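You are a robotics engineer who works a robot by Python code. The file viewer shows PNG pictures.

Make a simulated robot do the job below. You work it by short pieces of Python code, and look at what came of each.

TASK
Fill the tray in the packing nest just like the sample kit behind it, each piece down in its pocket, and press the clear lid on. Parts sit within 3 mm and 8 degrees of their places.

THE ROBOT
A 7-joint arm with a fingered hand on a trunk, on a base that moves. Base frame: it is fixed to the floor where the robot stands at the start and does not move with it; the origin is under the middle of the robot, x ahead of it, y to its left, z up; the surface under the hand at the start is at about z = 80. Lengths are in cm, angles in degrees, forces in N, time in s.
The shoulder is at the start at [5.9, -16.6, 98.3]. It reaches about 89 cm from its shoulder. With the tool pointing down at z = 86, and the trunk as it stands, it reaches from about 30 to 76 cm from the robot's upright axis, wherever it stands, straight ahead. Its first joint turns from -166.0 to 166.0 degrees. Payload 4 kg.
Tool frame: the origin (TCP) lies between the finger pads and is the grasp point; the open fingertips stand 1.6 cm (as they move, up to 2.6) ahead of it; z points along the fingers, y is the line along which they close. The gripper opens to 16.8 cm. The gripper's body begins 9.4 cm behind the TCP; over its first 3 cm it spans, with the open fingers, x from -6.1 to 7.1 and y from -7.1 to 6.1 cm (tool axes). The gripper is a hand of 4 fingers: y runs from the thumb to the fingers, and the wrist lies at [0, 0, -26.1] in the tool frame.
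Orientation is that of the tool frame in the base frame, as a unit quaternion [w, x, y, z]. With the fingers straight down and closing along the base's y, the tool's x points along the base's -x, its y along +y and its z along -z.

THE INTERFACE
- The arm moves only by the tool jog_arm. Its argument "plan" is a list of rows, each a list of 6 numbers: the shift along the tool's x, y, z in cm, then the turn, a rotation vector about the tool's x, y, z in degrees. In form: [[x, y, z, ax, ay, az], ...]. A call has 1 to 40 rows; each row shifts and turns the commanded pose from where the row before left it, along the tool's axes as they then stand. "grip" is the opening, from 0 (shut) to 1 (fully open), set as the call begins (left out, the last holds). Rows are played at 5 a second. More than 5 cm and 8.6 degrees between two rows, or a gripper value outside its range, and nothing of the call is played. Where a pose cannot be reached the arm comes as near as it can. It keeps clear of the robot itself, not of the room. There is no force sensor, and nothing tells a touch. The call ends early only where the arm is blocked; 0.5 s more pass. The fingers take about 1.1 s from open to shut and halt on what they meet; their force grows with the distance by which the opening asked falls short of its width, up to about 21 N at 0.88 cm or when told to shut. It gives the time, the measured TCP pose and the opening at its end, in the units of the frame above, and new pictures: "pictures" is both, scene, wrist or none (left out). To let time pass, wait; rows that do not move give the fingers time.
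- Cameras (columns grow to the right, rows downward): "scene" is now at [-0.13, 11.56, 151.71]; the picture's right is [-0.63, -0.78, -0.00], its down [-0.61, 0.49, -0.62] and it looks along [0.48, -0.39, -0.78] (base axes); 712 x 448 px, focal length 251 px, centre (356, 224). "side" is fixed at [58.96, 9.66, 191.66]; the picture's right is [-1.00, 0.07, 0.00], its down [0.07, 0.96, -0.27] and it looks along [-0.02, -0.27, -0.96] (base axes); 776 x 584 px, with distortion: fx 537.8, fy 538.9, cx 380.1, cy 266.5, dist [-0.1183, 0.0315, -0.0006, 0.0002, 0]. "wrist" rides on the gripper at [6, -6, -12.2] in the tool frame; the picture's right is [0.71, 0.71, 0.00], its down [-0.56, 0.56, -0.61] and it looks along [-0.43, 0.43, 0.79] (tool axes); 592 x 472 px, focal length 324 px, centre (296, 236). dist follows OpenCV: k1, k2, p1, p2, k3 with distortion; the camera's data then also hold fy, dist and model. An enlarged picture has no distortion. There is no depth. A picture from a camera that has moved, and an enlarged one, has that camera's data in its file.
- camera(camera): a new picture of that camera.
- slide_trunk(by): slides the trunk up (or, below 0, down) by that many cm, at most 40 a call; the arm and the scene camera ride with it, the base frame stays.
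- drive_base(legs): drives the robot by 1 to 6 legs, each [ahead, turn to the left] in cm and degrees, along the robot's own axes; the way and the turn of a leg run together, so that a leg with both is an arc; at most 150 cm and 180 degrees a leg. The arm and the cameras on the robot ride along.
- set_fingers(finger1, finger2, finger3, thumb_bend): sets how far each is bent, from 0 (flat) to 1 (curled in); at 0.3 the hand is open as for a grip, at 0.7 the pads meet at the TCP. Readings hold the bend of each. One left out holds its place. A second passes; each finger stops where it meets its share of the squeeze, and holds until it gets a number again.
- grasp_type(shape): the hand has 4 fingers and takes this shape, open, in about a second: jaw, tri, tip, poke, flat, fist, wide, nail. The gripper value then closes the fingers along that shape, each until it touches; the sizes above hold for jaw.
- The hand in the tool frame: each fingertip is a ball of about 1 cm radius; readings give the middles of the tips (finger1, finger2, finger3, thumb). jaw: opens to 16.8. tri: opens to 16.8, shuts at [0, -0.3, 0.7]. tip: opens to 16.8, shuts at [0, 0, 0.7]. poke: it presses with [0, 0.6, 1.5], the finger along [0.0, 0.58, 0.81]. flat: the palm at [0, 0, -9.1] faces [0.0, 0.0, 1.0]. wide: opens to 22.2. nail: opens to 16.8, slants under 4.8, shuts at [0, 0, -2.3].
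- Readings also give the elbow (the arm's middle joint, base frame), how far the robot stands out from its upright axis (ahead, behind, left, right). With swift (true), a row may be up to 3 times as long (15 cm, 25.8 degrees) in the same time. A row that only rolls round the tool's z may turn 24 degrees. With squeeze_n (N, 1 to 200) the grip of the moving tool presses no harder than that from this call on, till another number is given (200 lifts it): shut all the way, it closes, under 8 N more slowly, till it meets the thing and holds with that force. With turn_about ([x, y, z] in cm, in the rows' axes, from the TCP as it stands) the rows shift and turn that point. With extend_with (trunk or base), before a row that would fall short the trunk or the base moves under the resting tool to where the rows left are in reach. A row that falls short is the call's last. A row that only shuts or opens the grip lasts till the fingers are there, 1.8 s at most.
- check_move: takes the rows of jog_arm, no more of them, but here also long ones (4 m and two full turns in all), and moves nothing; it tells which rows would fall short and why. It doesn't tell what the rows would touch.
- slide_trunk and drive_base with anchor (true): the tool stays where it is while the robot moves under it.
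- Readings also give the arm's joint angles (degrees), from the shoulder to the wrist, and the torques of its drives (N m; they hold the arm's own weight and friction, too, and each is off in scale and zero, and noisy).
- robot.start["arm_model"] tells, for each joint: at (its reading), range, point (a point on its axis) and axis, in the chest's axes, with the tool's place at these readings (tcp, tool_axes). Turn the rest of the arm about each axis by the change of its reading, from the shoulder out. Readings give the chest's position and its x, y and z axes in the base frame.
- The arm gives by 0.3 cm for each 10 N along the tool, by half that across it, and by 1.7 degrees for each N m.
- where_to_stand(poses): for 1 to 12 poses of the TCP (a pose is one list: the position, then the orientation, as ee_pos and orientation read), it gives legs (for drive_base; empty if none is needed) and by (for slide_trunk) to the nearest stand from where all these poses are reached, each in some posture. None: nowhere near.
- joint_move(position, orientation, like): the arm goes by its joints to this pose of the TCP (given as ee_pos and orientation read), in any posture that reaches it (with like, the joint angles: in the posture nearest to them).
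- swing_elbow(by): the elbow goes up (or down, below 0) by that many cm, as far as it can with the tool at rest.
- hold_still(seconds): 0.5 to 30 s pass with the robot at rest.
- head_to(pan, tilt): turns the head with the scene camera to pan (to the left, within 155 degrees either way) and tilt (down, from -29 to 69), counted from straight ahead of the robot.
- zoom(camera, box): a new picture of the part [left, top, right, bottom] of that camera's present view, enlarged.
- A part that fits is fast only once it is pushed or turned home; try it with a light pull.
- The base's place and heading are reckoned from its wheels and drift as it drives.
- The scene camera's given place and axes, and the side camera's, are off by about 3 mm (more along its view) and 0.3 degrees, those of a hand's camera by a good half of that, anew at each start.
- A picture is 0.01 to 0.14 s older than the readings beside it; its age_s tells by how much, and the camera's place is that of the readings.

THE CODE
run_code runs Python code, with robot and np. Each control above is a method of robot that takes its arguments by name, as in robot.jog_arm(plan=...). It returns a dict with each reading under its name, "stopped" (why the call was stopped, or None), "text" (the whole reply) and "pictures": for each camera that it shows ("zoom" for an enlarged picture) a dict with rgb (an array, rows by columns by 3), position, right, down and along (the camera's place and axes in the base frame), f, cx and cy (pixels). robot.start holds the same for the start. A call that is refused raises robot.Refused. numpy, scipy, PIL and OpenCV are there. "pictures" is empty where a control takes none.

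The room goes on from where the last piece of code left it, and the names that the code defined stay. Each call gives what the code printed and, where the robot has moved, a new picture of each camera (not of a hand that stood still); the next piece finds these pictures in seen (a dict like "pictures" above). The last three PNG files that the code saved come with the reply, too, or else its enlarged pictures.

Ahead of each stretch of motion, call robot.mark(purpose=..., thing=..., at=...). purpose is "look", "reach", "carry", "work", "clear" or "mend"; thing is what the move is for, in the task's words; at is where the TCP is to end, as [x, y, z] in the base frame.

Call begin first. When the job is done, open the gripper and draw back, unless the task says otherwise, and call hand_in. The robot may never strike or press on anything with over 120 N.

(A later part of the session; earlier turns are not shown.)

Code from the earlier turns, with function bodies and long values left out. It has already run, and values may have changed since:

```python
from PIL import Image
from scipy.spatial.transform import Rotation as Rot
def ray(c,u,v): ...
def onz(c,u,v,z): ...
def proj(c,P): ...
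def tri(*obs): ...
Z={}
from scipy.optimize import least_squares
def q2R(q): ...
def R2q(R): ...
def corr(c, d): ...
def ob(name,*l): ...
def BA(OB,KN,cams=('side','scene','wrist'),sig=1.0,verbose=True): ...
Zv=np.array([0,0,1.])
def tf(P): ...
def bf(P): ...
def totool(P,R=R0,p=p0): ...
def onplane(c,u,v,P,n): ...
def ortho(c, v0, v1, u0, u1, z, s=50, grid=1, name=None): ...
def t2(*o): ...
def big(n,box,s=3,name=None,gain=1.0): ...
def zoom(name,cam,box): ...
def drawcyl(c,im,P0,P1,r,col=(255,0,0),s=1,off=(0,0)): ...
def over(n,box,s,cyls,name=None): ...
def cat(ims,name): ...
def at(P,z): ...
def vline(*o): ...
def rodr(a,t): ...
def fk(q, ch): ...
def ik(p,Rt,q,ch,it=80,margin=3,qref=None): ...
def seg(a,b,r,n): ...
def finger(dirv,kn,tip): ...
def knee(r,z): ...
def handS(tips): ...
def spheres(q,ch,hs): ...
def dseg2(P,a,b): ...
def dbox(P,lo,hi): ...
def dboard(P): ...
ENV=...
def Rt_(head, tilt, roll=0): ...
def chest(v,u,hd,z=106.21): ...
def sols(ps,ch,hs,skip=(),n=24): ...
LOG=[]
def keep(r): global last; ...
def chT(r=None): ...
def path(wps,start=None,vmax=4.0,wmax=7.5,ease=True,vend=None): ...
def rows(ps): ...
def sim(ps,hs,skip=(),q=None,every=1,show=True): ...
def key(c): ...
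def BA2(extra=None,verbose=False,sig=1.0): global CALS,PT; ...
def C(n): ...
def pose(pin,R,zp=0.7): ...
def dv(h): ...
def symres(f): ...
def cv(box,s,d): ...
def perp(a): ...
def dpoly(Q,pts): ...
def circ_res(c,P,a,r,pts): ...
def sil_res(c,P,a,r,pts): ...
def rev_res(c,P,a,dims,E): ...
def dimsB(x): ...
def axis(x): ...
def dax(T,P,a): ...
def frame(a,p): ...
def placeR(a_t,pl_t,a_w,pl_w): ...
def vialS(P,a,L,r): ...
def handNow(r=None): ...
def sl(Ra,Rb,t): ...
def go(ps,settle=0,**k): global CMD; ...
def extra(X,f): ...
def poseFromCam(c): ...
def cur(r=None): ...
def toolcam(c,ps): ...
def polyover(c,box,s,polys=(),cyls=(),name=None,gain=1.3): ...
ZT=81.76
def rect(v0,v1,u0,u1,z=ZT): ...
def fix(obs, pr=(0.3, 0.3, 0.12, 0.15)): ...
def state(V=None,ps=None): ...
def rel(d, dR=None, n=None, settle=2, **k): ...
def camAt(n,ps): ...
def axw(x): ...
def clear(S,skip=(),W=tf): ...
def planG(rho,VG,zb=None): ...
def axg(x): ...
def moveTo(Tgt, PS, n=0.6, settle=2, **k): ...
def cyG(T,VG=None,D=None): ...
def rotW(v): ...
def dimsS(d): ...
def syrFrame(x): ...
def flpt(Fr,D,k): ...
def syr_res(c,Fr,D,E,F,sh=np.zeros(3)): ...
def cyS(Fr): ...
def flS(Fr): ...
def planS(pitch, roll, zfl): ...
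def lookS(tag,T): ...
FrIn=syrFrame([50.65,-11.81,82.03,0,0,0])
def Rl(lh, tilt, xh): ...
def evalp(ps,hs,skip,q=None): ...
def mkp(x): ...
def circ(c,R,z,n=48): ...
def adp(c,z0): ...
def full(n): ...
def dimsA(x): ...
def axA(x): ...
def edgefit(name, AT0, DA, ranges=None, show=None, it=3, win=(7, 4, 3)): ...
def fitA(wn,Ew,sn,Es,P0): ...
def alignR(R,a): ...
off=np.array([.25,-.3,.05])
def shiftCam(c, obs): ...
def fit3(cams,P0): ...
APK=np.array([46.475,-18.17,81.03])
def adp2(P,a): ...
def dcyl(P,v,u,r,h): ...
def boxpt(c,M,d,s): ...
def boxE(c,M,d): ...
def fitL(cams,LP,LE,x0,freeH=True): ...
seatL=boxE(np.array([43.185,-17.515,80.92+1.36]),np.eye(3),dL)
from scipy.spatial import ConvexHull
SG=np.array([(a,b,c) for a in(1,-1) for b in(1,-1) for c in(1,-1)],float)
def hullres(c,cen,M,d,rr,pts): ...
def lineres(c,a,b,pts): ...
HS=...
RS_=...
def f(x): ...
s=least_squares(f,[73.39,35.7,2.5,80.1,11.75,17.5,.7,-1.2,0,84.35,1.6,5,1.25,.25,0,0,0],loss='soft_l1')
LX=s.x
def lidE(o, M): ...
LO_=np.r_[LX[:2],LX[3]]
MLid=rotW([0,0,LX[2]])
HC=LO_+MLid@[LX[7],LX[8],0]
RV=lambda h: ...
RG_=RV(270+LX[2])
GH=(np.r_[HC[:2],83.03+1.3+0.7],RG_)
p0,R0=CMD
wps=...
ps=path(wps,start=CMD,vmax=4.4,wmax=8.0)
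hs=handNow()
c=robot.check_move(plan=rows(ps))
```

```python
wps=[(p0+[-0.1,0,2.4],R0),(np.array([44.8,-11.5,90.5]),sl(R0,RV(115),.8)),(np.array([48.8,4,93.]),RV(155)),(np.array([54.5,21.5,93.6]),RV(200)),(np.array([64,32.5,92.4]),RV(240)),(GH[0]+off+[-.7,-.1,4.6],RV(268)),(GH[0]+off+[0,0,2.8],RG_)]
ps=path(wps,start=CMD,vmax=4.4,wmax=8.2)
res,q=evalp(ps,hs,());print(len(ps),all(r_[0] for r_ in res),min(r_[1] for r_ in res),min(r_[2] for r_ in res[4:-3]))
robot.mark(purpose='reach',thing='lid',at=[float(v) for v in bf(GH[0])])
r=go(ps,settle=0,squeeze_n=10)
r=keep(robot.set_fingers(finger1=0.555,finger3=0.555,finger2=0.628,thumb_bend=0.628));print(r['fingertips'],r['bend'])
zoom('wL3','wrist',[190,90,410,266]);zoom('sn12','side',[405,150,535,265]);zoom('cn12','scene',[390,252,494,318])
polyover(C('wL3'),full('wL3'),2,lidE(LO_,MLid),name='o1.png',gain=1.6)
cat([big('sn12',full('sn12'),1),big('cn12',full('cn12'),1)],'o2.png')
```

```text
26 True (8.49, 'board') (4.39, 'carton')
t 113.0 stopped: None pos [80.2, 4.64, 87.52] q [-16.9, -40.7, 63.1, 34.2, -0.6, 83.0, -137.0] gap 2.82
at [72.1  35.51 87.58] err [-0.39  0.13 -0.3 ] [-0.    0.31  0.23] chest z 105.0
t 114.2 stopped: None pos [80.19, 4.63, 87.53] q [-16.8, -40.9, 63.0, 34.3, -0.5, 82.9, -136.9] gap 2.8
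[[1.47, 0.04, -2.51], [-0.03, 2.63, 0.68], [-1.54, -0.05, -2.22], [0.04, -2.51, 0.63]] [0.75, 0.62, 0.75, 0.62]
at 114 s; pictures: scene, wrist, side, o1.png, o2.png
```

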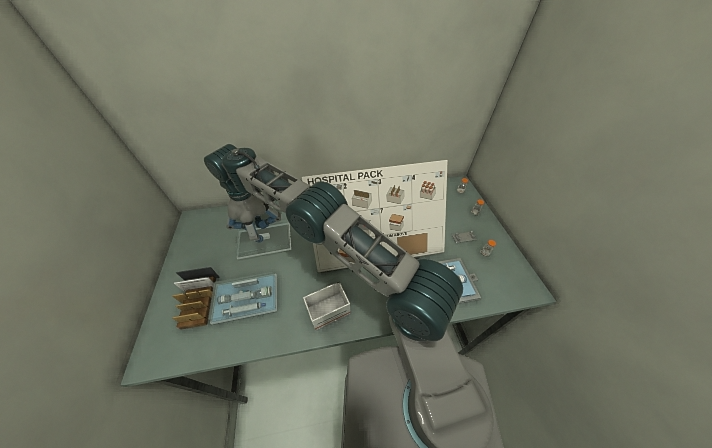

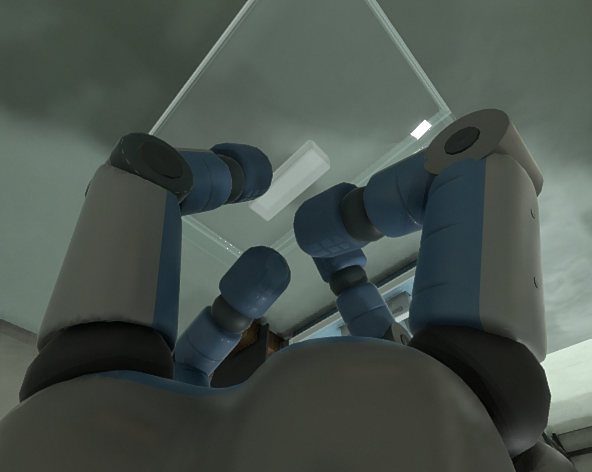

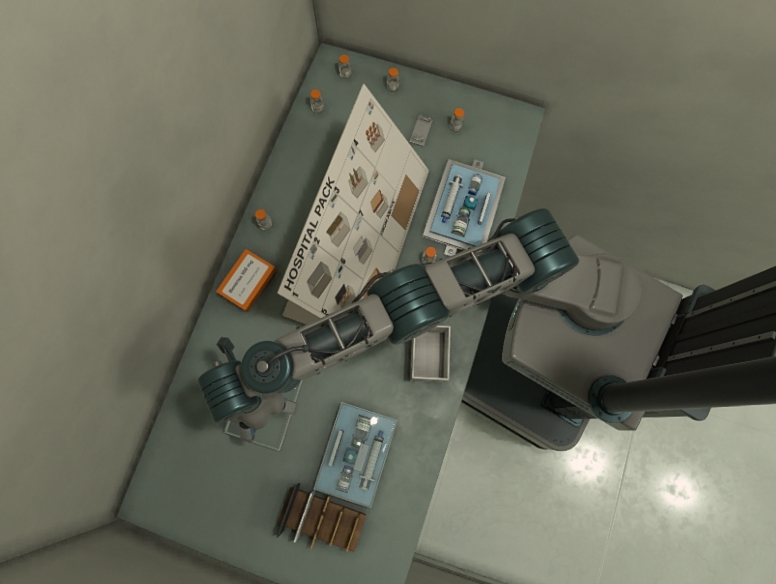

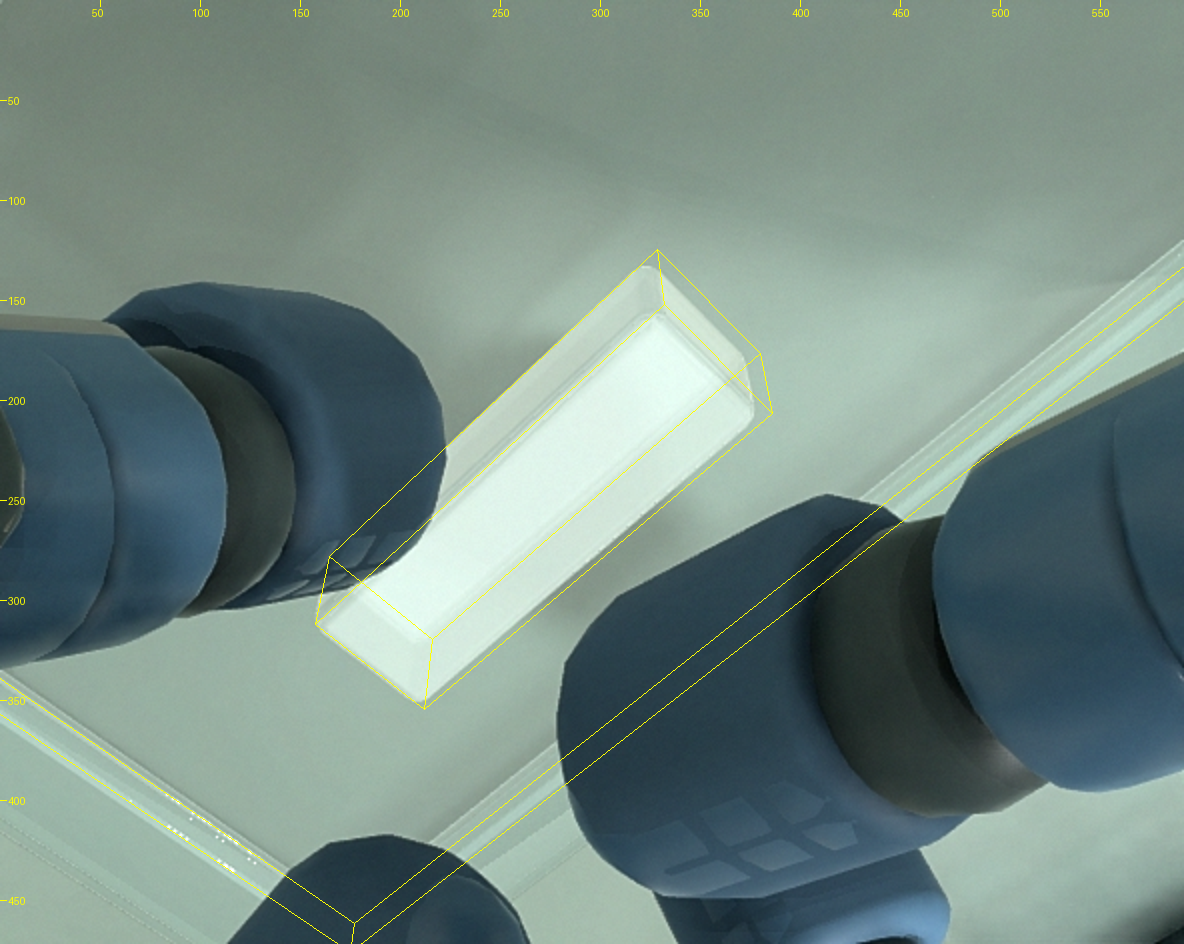

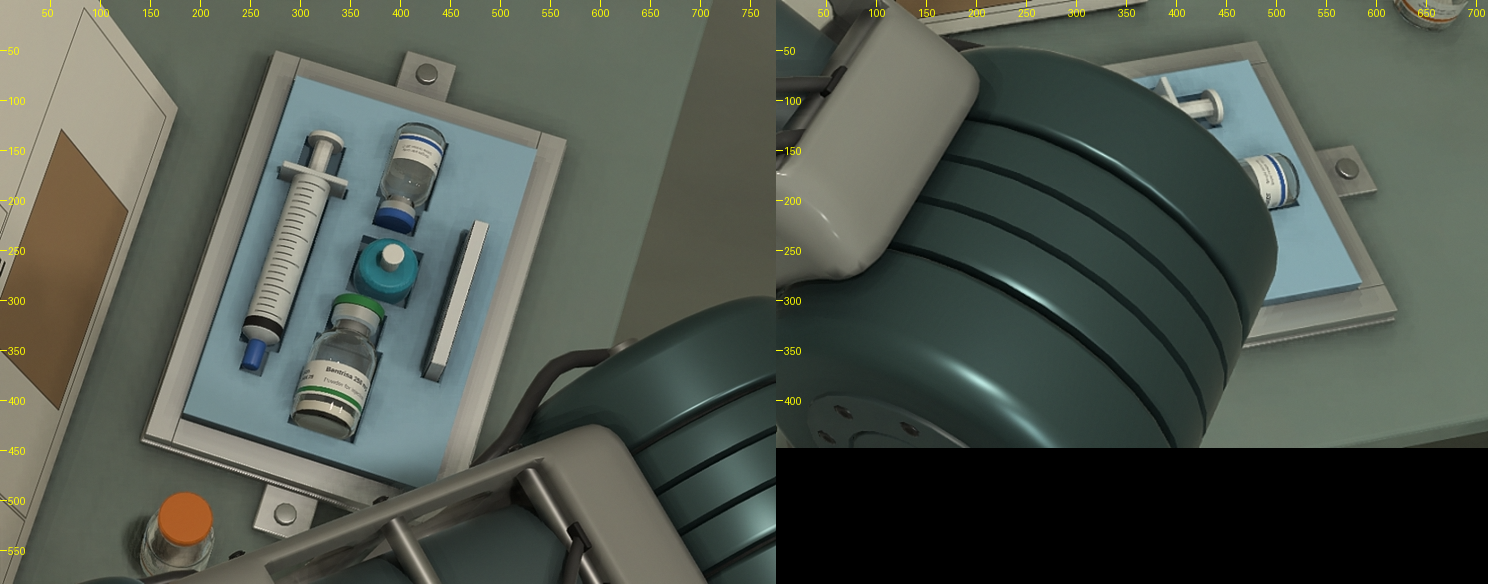

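```python
r=robot.camera(camera='wrist');print(r['text'])
Image.fromarray(r['pictures']['wrist']['rgb']).save('o1.png')
for r_ in LOG[:14]: print(r_['clock'],r_['shape'],r_['bend'],r_['fingertips'])
```

```text
taken
9.9 poke [0.73, 0.73, 0.73, 0.7] [[2.13, 0.0, -2.71], [0.05, 1.99, -2.57], [-2.1, 0.01, -2.71], [-0.04, -0.07, 0.7]]
11.4 poke [0.73, 0.73, 0.73, 0.7] [[2.13, 0.0, -2.71], [0.05, 1.99, -2.57], [-2.1, 0.01, -2.71], [-0.04, -0.07, 0.7]]
12.7 fingers [0.73, 0.75, 0.73, 0.63] [[2.13, 0.0, -2.71], [-0.06, 1.33, -1.9], [-2.1, 0.01, -2.71], [-0.02, -2.34, 0.52]]
17.4 fingers [0.73, 0.61, 0.73, 0.57] [[2.13, 0.0, -2.71], [-0.05, 3.13, 0.31], [-2.1, 0.01, -2.71], [0.06, -3.74, 0.72]]
19.4 fingers [0.73, 0.57, 0.73, 0.57] [[2.13, 0.0, -2.71], [0.03, 3.69, 0.72], [-2.1, 0.01, -2.71], [0.06, -3.74, 0.72]]
20.8 fingers [0.73, 0.57, 0.73, 0.57] [[2.13, 0.0, -2.71], [0.03, 3.69, 0.72], [-2.1, 0.01, -2.71], [0.06, -3.74, 0.72]]
21.2 fingers [0.73, 0.57, 0.73, 0.57] [[2.13, 0.0, -2.71], [0.03, 3.69, 0.72], [-2.1, 0.01, -2.71], [0.06, -3.74, 0.72]]
22.5 fingers [0.73, 0.59, 0.73, 0.65] [[2.13, 0.0, -2.71], [0.05, 3.2, 0.92], [-2.1, 0.01, -2.71], [0.0, -2.72, 0.96]]
23.5 fingers [0.73, 0.61, 0.73, 0.7] [[2.13, 0.0, -2.71], [-0.02, 2.7, 0.87], [-2.1, 0.01, -2.71], [-0.01, -1.13, 0.76]]
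24.4 fingers [0.73, 0.6, 0.73, 0.71] [[2.13, 0.0, -2.71], [-0.04, 2.92, 0.99], [-2.1, 0.01, -2.71], [-0.07, -0.72, 0.54]]
26.1 fingers [0.73, 0.6, 0.73, 0.71] [[2.13, 0.0, -2.71], [-0.04, 2.92, 0.99], [-2.1, 0.01, -2.71], [-0.07, -0.72, 0.54]]
31.3 fingers [0.73, 0.6, 0.73, 0.71] [[2.13, 0.0, -2.71], [-0.01, 2.78, 1.01], [-2.1, 0.01, -2.71], [-0.07, -0.72, 0.54]]
32.8 fingers [0.73, 0.6, 0.73, 0.71] [[2.13, 0.0, -2.71], [-0.01, 2.78, 1.01], [-2.1, 0.01, -2.71], [-0.07, -0.72, 0.54]]
34.1 fingers [0.73, 0.6, 0.73, 0.71] [[2.13, 0.0, -2.71], [-0.01, 2.78, 1.01], [-2.1, 0.01, -2.71], [-0.07, -0.72, 0.54]]
at 114 s; pictures: o1.png
```

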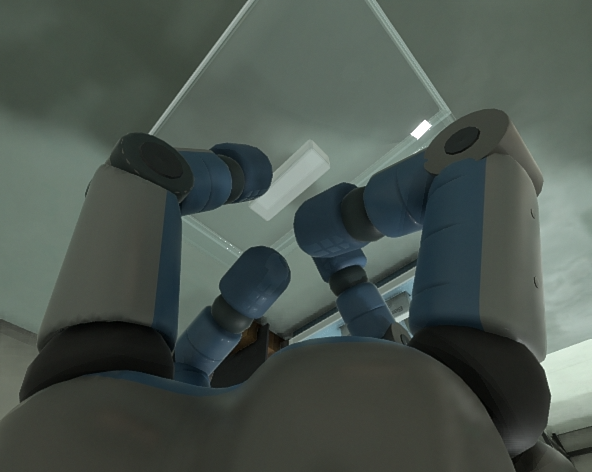

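```python
HW3=np.array([(470,428),(630,273),(668,272),(735,348),(750,385),(735,430),(450,686),(400,690),(335,640),(335,607)])/2
def fixH(name,pts,o,M,extra=None,pr=(.3,.3,.12,.15)):
    p,R=poseFromCam(Z[name]);ct=toolcam(C(name),(p,R))
    hc=o+M@[LX[7],LX[8],LX[9]-LX[3]-LX[12]/2]
    def ps(x): return p+x[:3],Rot.from_rotvec(np.radians(x[3:])).as_matrix()@R
    def f(x): return np.r_[hullres(camAt(name,ps(x)),hc,M,LX[10:13],.15,pts),x[:3]/pr[:3],x[3:]/pr[3]]
    s=least_squares(f,np.zeros(6));print(s.x,s.fun[:-6].round(1));return ps(s.x)
PS=fixH('wL3',HW3,LO_,MLid);print(PS[0],PS[0]-CMD[0],GH[0])
cy=[(np.array([46.97,-16.05,82.2]),np.array([46.97,-10.2,82.2]),1.4)]
zoom('sn13','side',[425,160,515,250])
polyover(C('sn13'),full('sn13'),2,seatL[:1]+adp2(np.r_[APK[:2],80.97],Zv)[1:2]+adp2(np.r_[APK[:2],80.97],Zv)[4:]+flS(FrIn),cyS(FrIn),name='o1.png',gain=1.2)
```

```text
[ 0.05 -0.1   0.14 -0.13  0.03 -0.36] [ 1.   2.5  1.8 -1.5 -1.2 -1.6  1.3  1.1  1.4 -5.4]
[72.17 35.4  87.74] [-0.32  0.02 -0.14] [72.23 35.68 85.03]
at 114 s; pictures: o1.png
```

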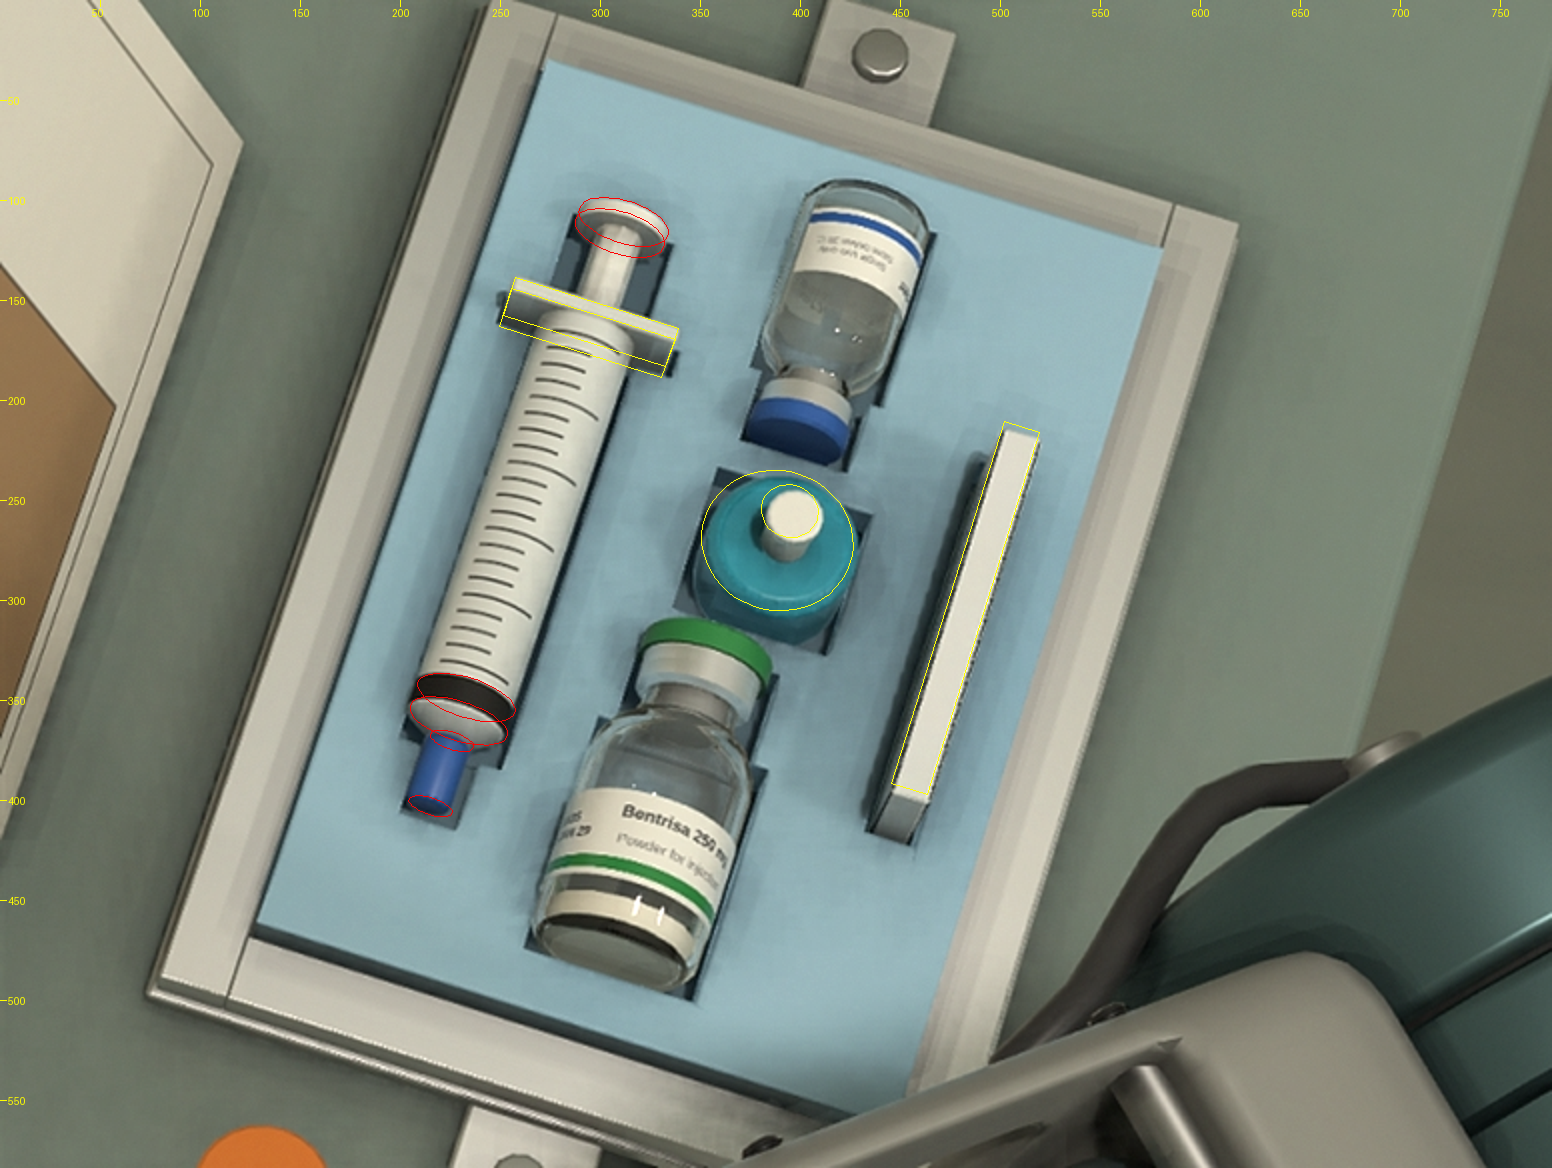

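```python
r=keep(robot.grasp_type(shape='jaw'));print(r['fingertips'],r['bend'])
r=moveTo((GH[0]+[0,0,.05],GH[1]),PS,n=0.9,settle=1,grip=0.37);print(r['fingertips'],r['bend'])
zoom('wL4','wrist',[190,110,410,286]);zoom('cL4','scene',[228,215,300,260])
polyover(C('wL4'),full('wL4'),2,lidE(LO_,MLid),name='o1.png',gain=1.6)
polyover(C('cL4'),full('cL4'),2,lidE(LO_,MLid),name='o2.png',gain=1.6)
```

```text
t 115.1 stopped: None pos [80.19, 4.63, 87.53] q [-16.8, -40.9, 63.0, 34.3, -0.5, 82.9, -136.9] gap 16.57
[[9.09, 0.05, 0.69], [-0.02, 9.24, 0.73], [-9.02, 0.03, 0.67], [-0.04, -9.24, 0.7]] [0.31, 0.31, 0.31, 0.31]
t 116.8 stopped: None pos [80.53, 4.87, 84.93] q [-17.2, -40.6, 65.5, 34.6, -0.4, 80.1, -136.8] gap 6.51
at [72.32 36.04 85.07] err [-0.23  0.38 -0.15] [-0.03  0.53  0.01] chest z 105.0
[[4.51, 0.01, 0.73], [0.06, 4.34, 0.76], [-4.35, 0.0, 0.65], [-0.01, -4.15, 0.66]] [0.53, 0.53, 0.54, 0.55]
at 117 s; pictures: scene, wrist, side, o1.png, o2.png
```

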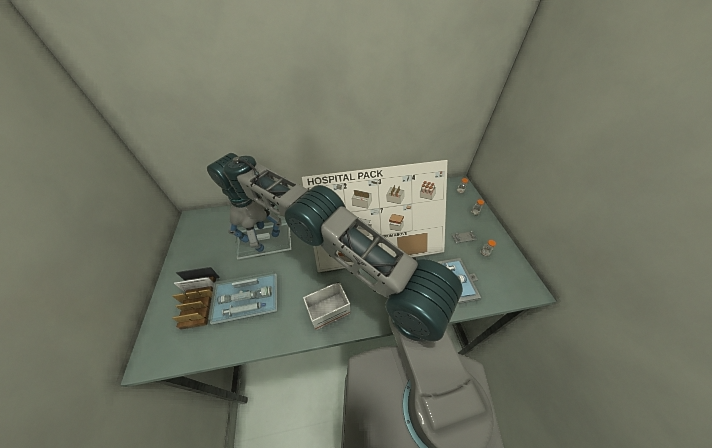

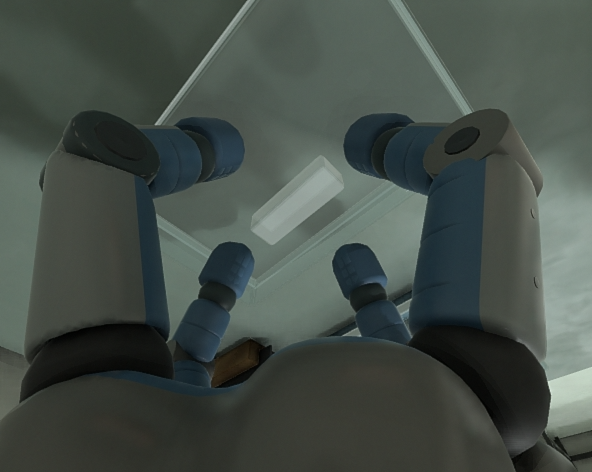

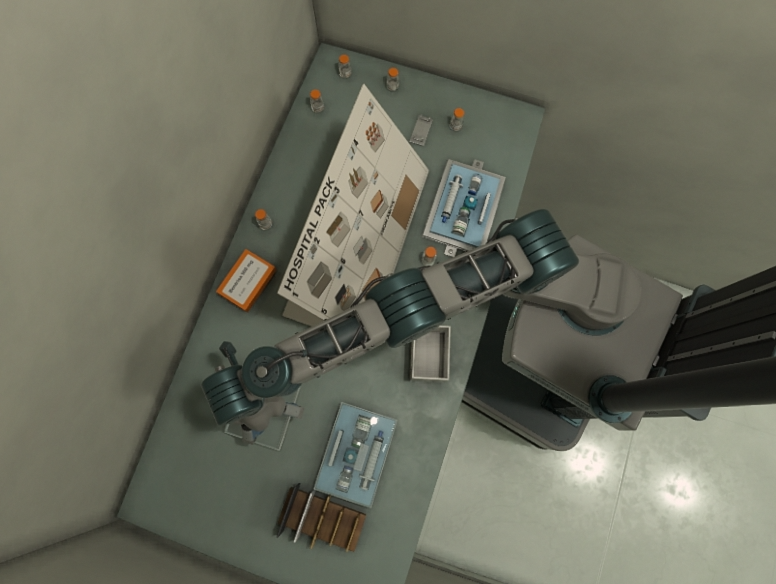

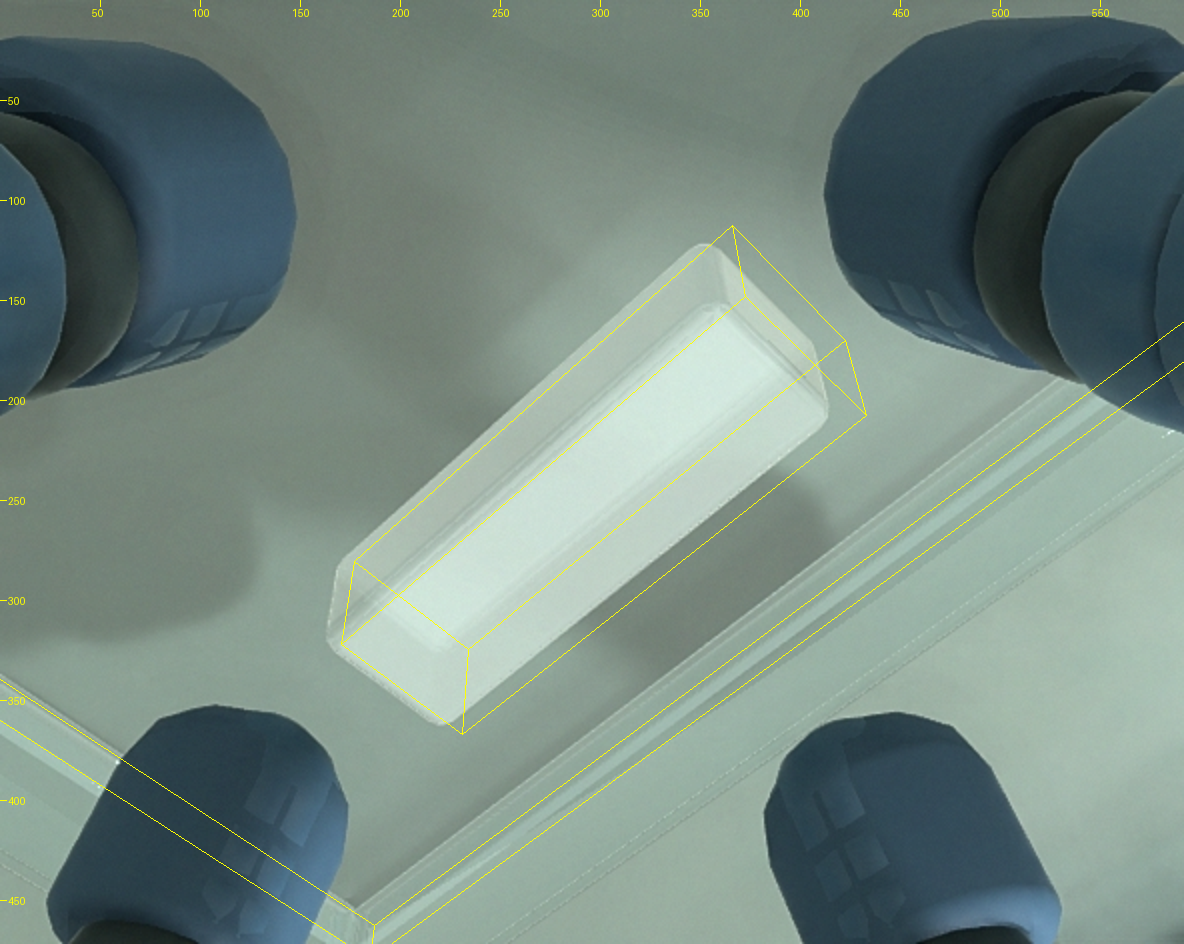

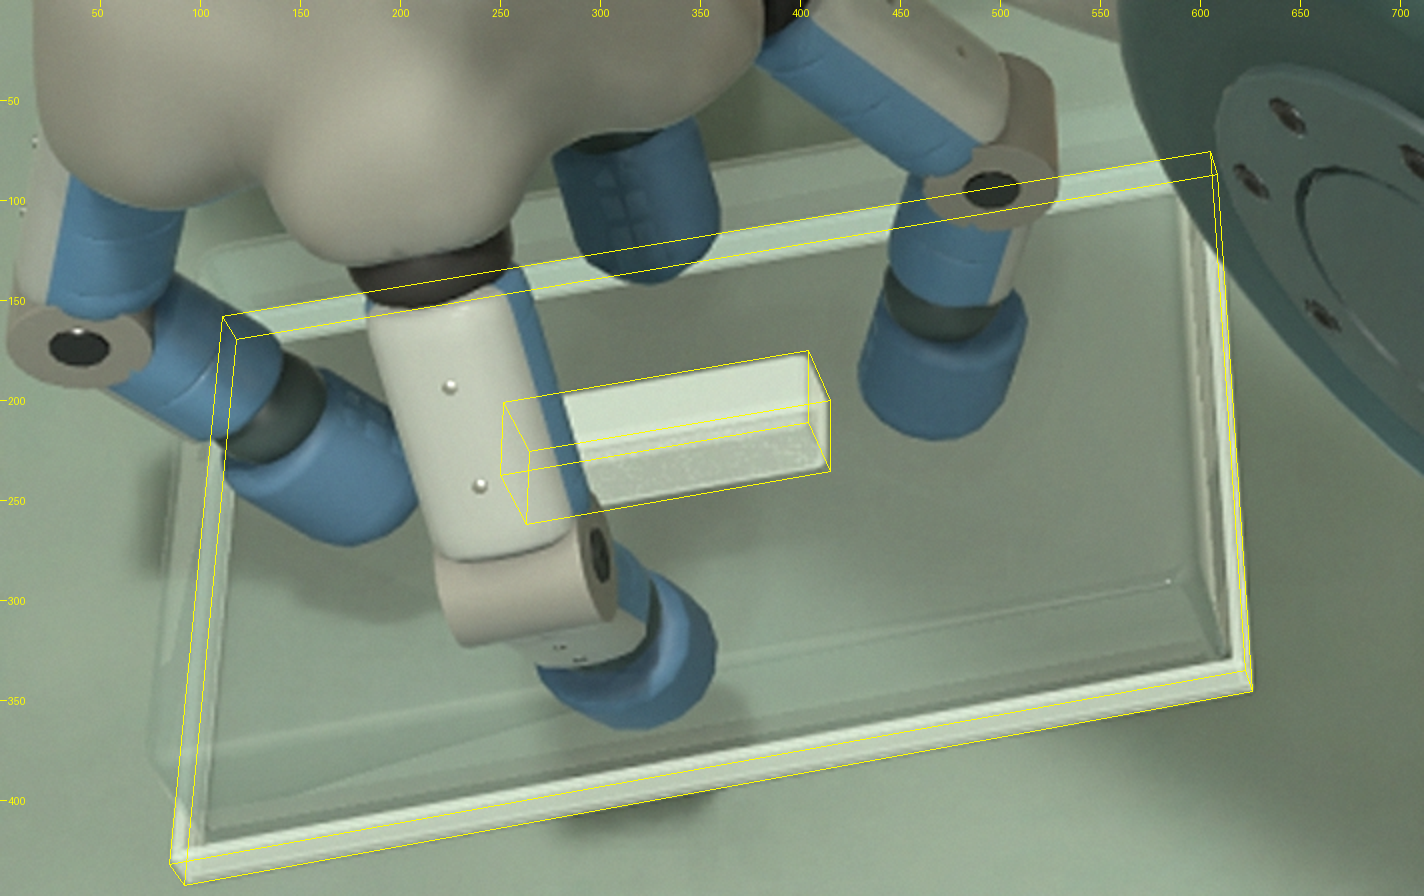

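```python
HW4=np.array([(355,555),(690,248),(725,251),(805,335),(820,365),(826,400),(812,432),(470,712),(420,718),(345,658),(328,625),(335,580)])/2
PS=fixH('wL4',HW4,LO_,MLid,pr=(.3,.3,.15,.15));print(PS[0],PS[0]-CMD[0],GH[0],last['ee_pos'][2],Rot.from_matrix(PS[1]@GH[1].T).as_rotvec(degrees=True))
polyover(camAt('wL4',PS),full('wL4'),2,lidE(LO_,MLid),name='o1.png',gain=1.6)
```

```text
[-0.13 -0.17 -0.02 -0.06 -0.02 -0.14] [-1.8  1.6  1.1 -0.6  0.2 -0.9 -0.   1.   0.6 -1.1  0.3  0.4]
[72.19 35.86 85.05] [-0.36  0.2  -0.17] [72.23 35.68 85.03] 84.93 [-0.01  0.26  0.02]
at 117 s; pictures: o1.png
```

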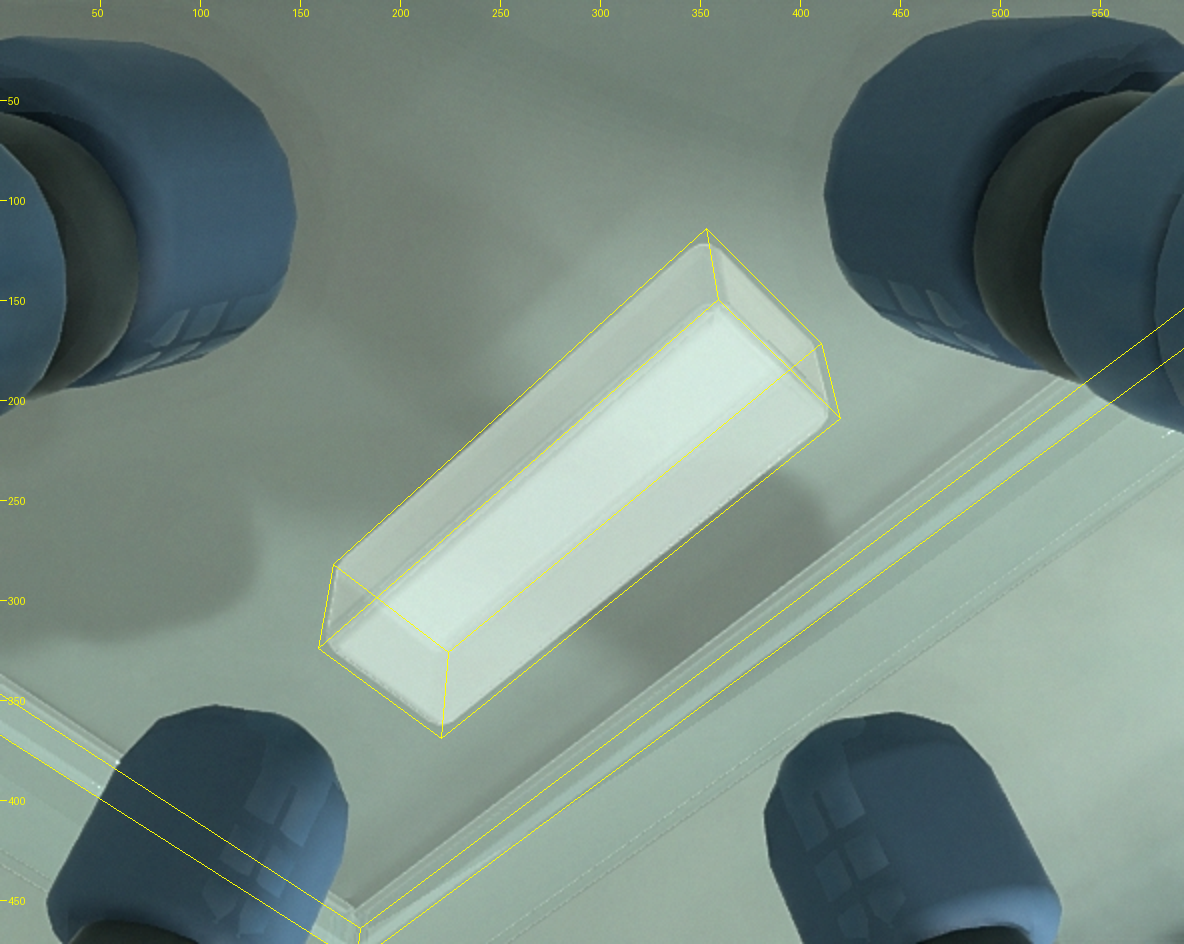

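```python
p,R=CMD
ps=[CMD,(p+[0.03,-0.12,-0.08],R)]
r=go(ps,settle=6,grip=0.055,squeeze_n=12);print(r['fingertips'],r['bend'])
zoom('wL5','wrist',[190,110,410,286]);zoom('cL5','scene',[228,215,300,260])
polyover(camAt('wL5',(PS[0]+[0.03,-0.12,-0.08],PS[1])),full('wL5'),2,lidE(LO_,MLid),name='o1.png',gain=1.6)
polyover(C('cL5'),full('cL5'),2,lidE(LO_,MLid),name='o2.png',gain=1.6)
```

```text
t 118.4 stopped: None pos [80.45, 4.92, 84.88] q [-16.8, -41.0, 65.4, 35.0, -0.4, 79.9, -136.8] gap 2.61
at [72.14 35.92 84.99] err [-0.44  0.38 -0.15] [0.02 0.55 0.04] chest z 105.0
[[3.21, -0.09, 0.62], [0.0, 1.54, 0.55], [-3.05, 0.09, 0.65], [0.04, -1.37, 0.54]] [0.59, 0.68, 0.6, 0.66]
at 118 s; pictures: scene, wrist, side, o1.png, o2.png
```

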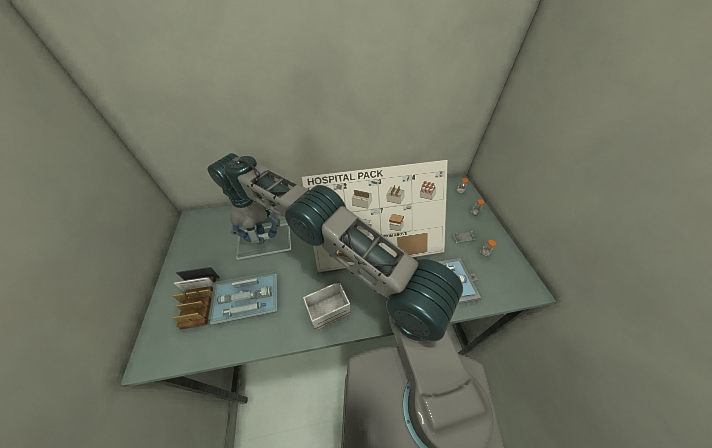

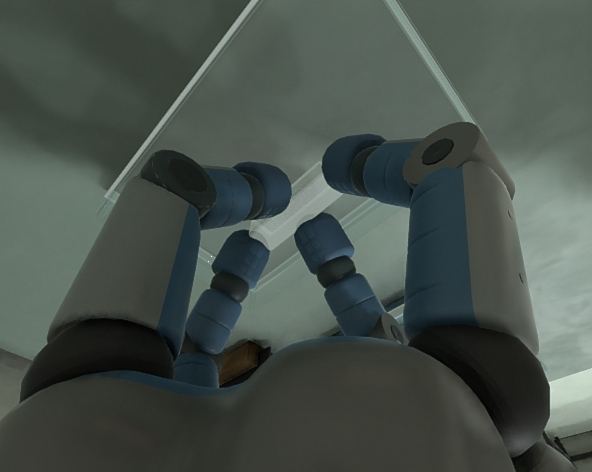

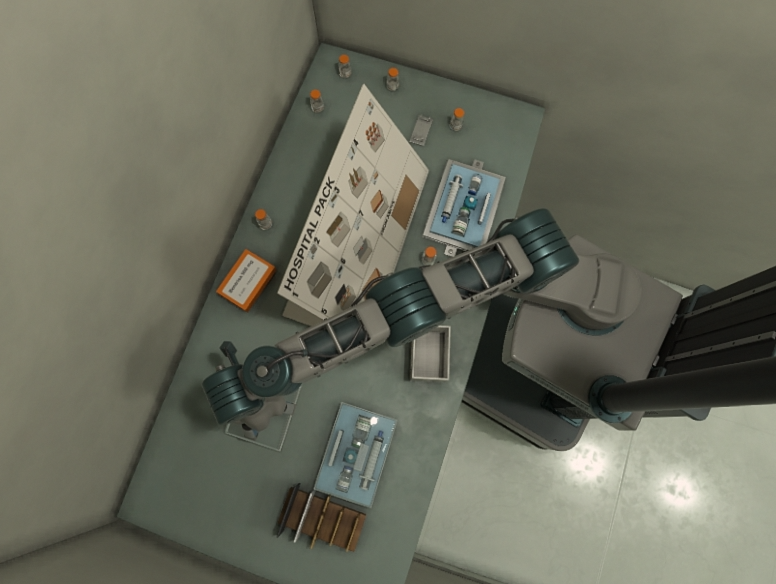

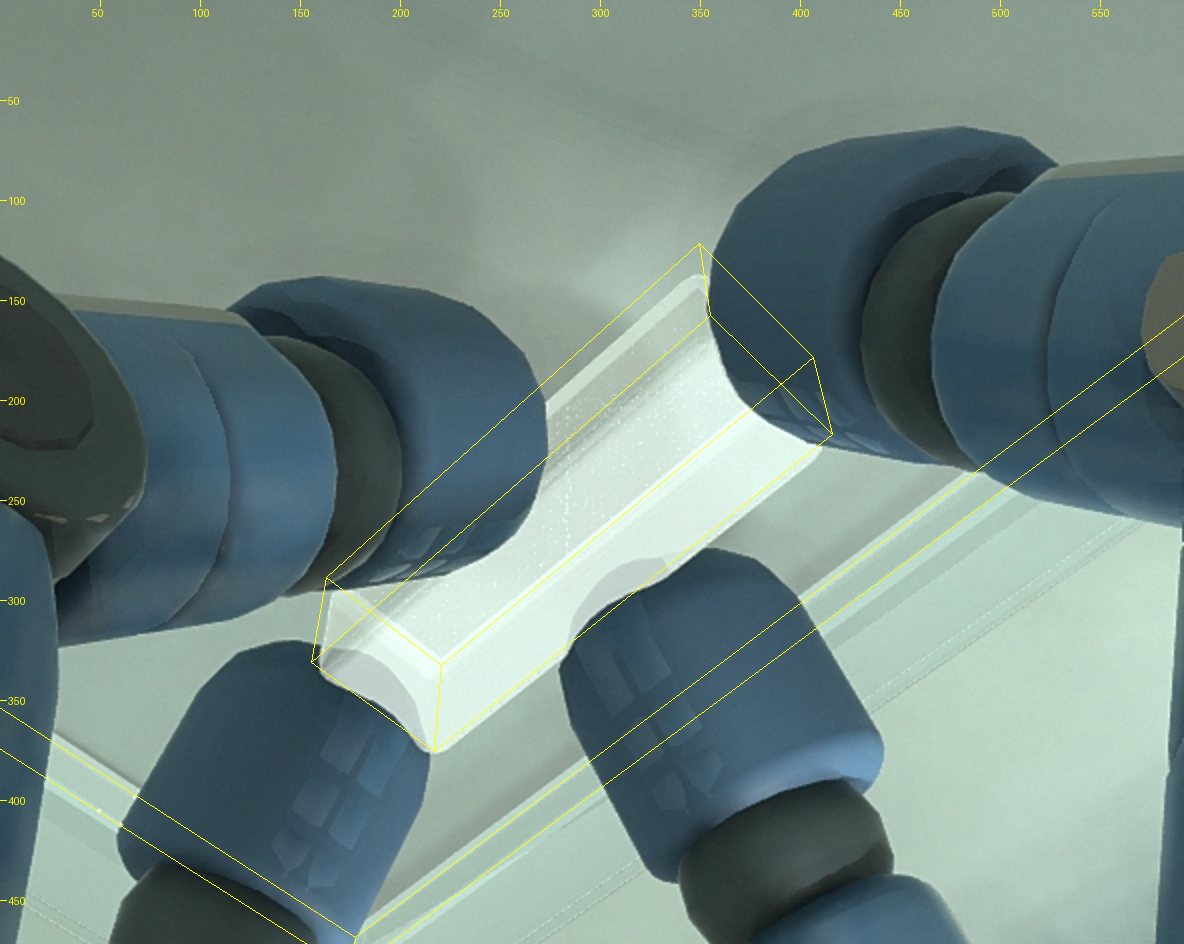

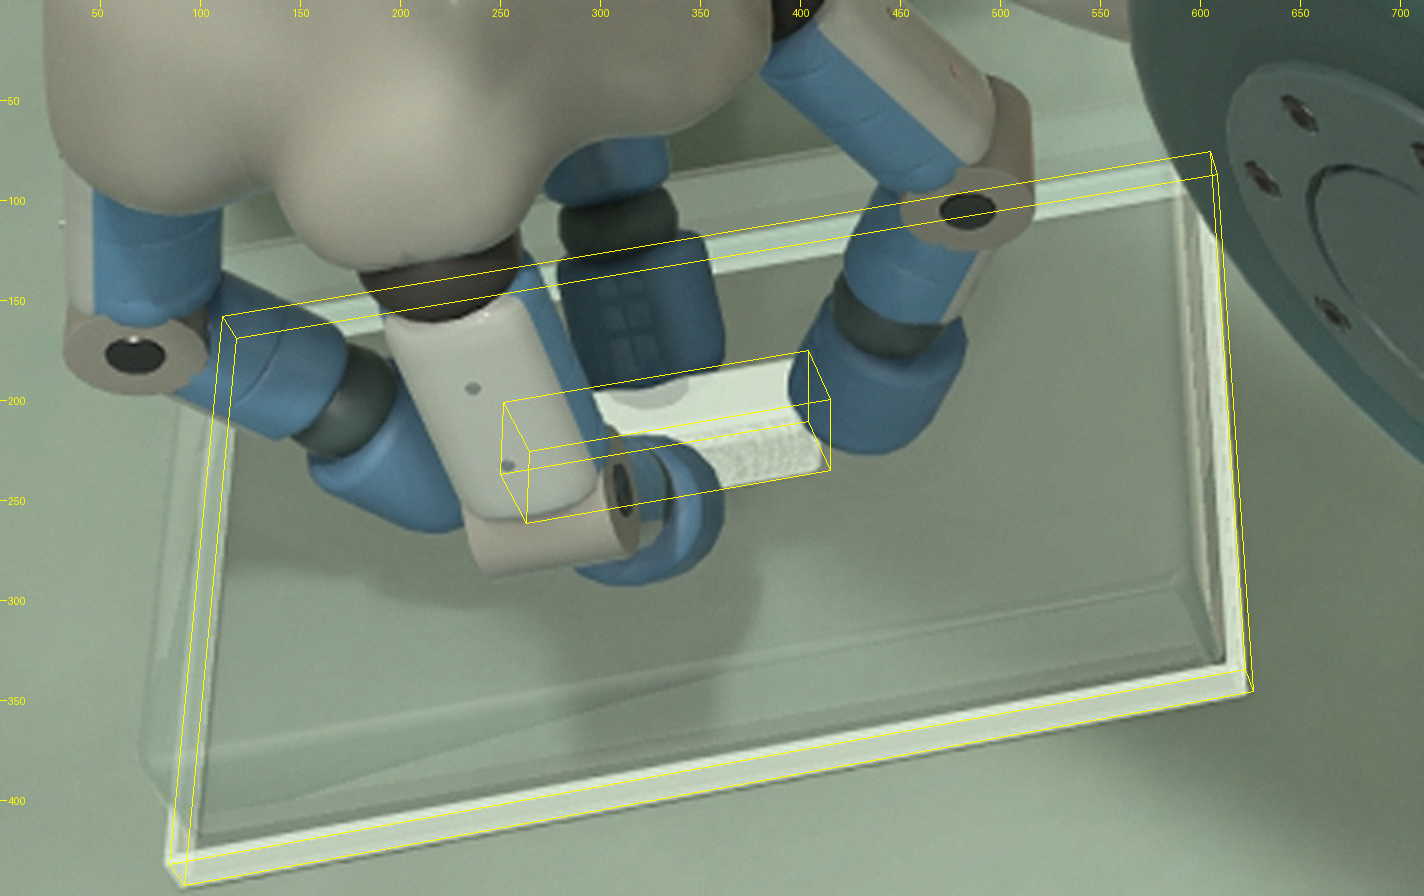

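```python
TC=np.array([47.295,-17.51,ZT])
robot.mark(purpose='carry',thing='lid',at=[float(v) for v in bf([48.5,-17.5,86.2])])
r=rel([-0.15,0,1.6],n=0.8,settle=0);print(r['fingertips'],r['bend'])
zoom('wL6','wrist',[190,110,410,286]);zoom('cL6','scene',[228,215,300,260])
cat([big('wL5',full('wL5'),1,gain=1.6),big('wL6',full('wL6'),1,gain=1.6)],'o1.png')
polyover(C('cL6'),full('cL6'),2,lidE(LO_+[-0.2,0.1,1.6],MLid),name='o2.png',gain=1.6)
```

```text
t 119.5 stopped: None pos [80.3, 4.91, 86.64] q [-17.3, -40.4, 63.7, 34.8, -0.5, 81.7, -136.8] gap 2.61
at [72.08 35.83 86.67] err [-0.35  0.29 -0.07] [-0.05  0.55 -0.05] chest z 105.0
[[3.21, -0.09, 0.62], [0.0, 1.54, 0.55], [-3.05, 0.09, 0.65], [0.04, -1.37, 0.54]] [0.59, 0.68, 0.6, 0.66]
at 119 s; pictures: scene, wrist, side, o1.png, o2.png
```

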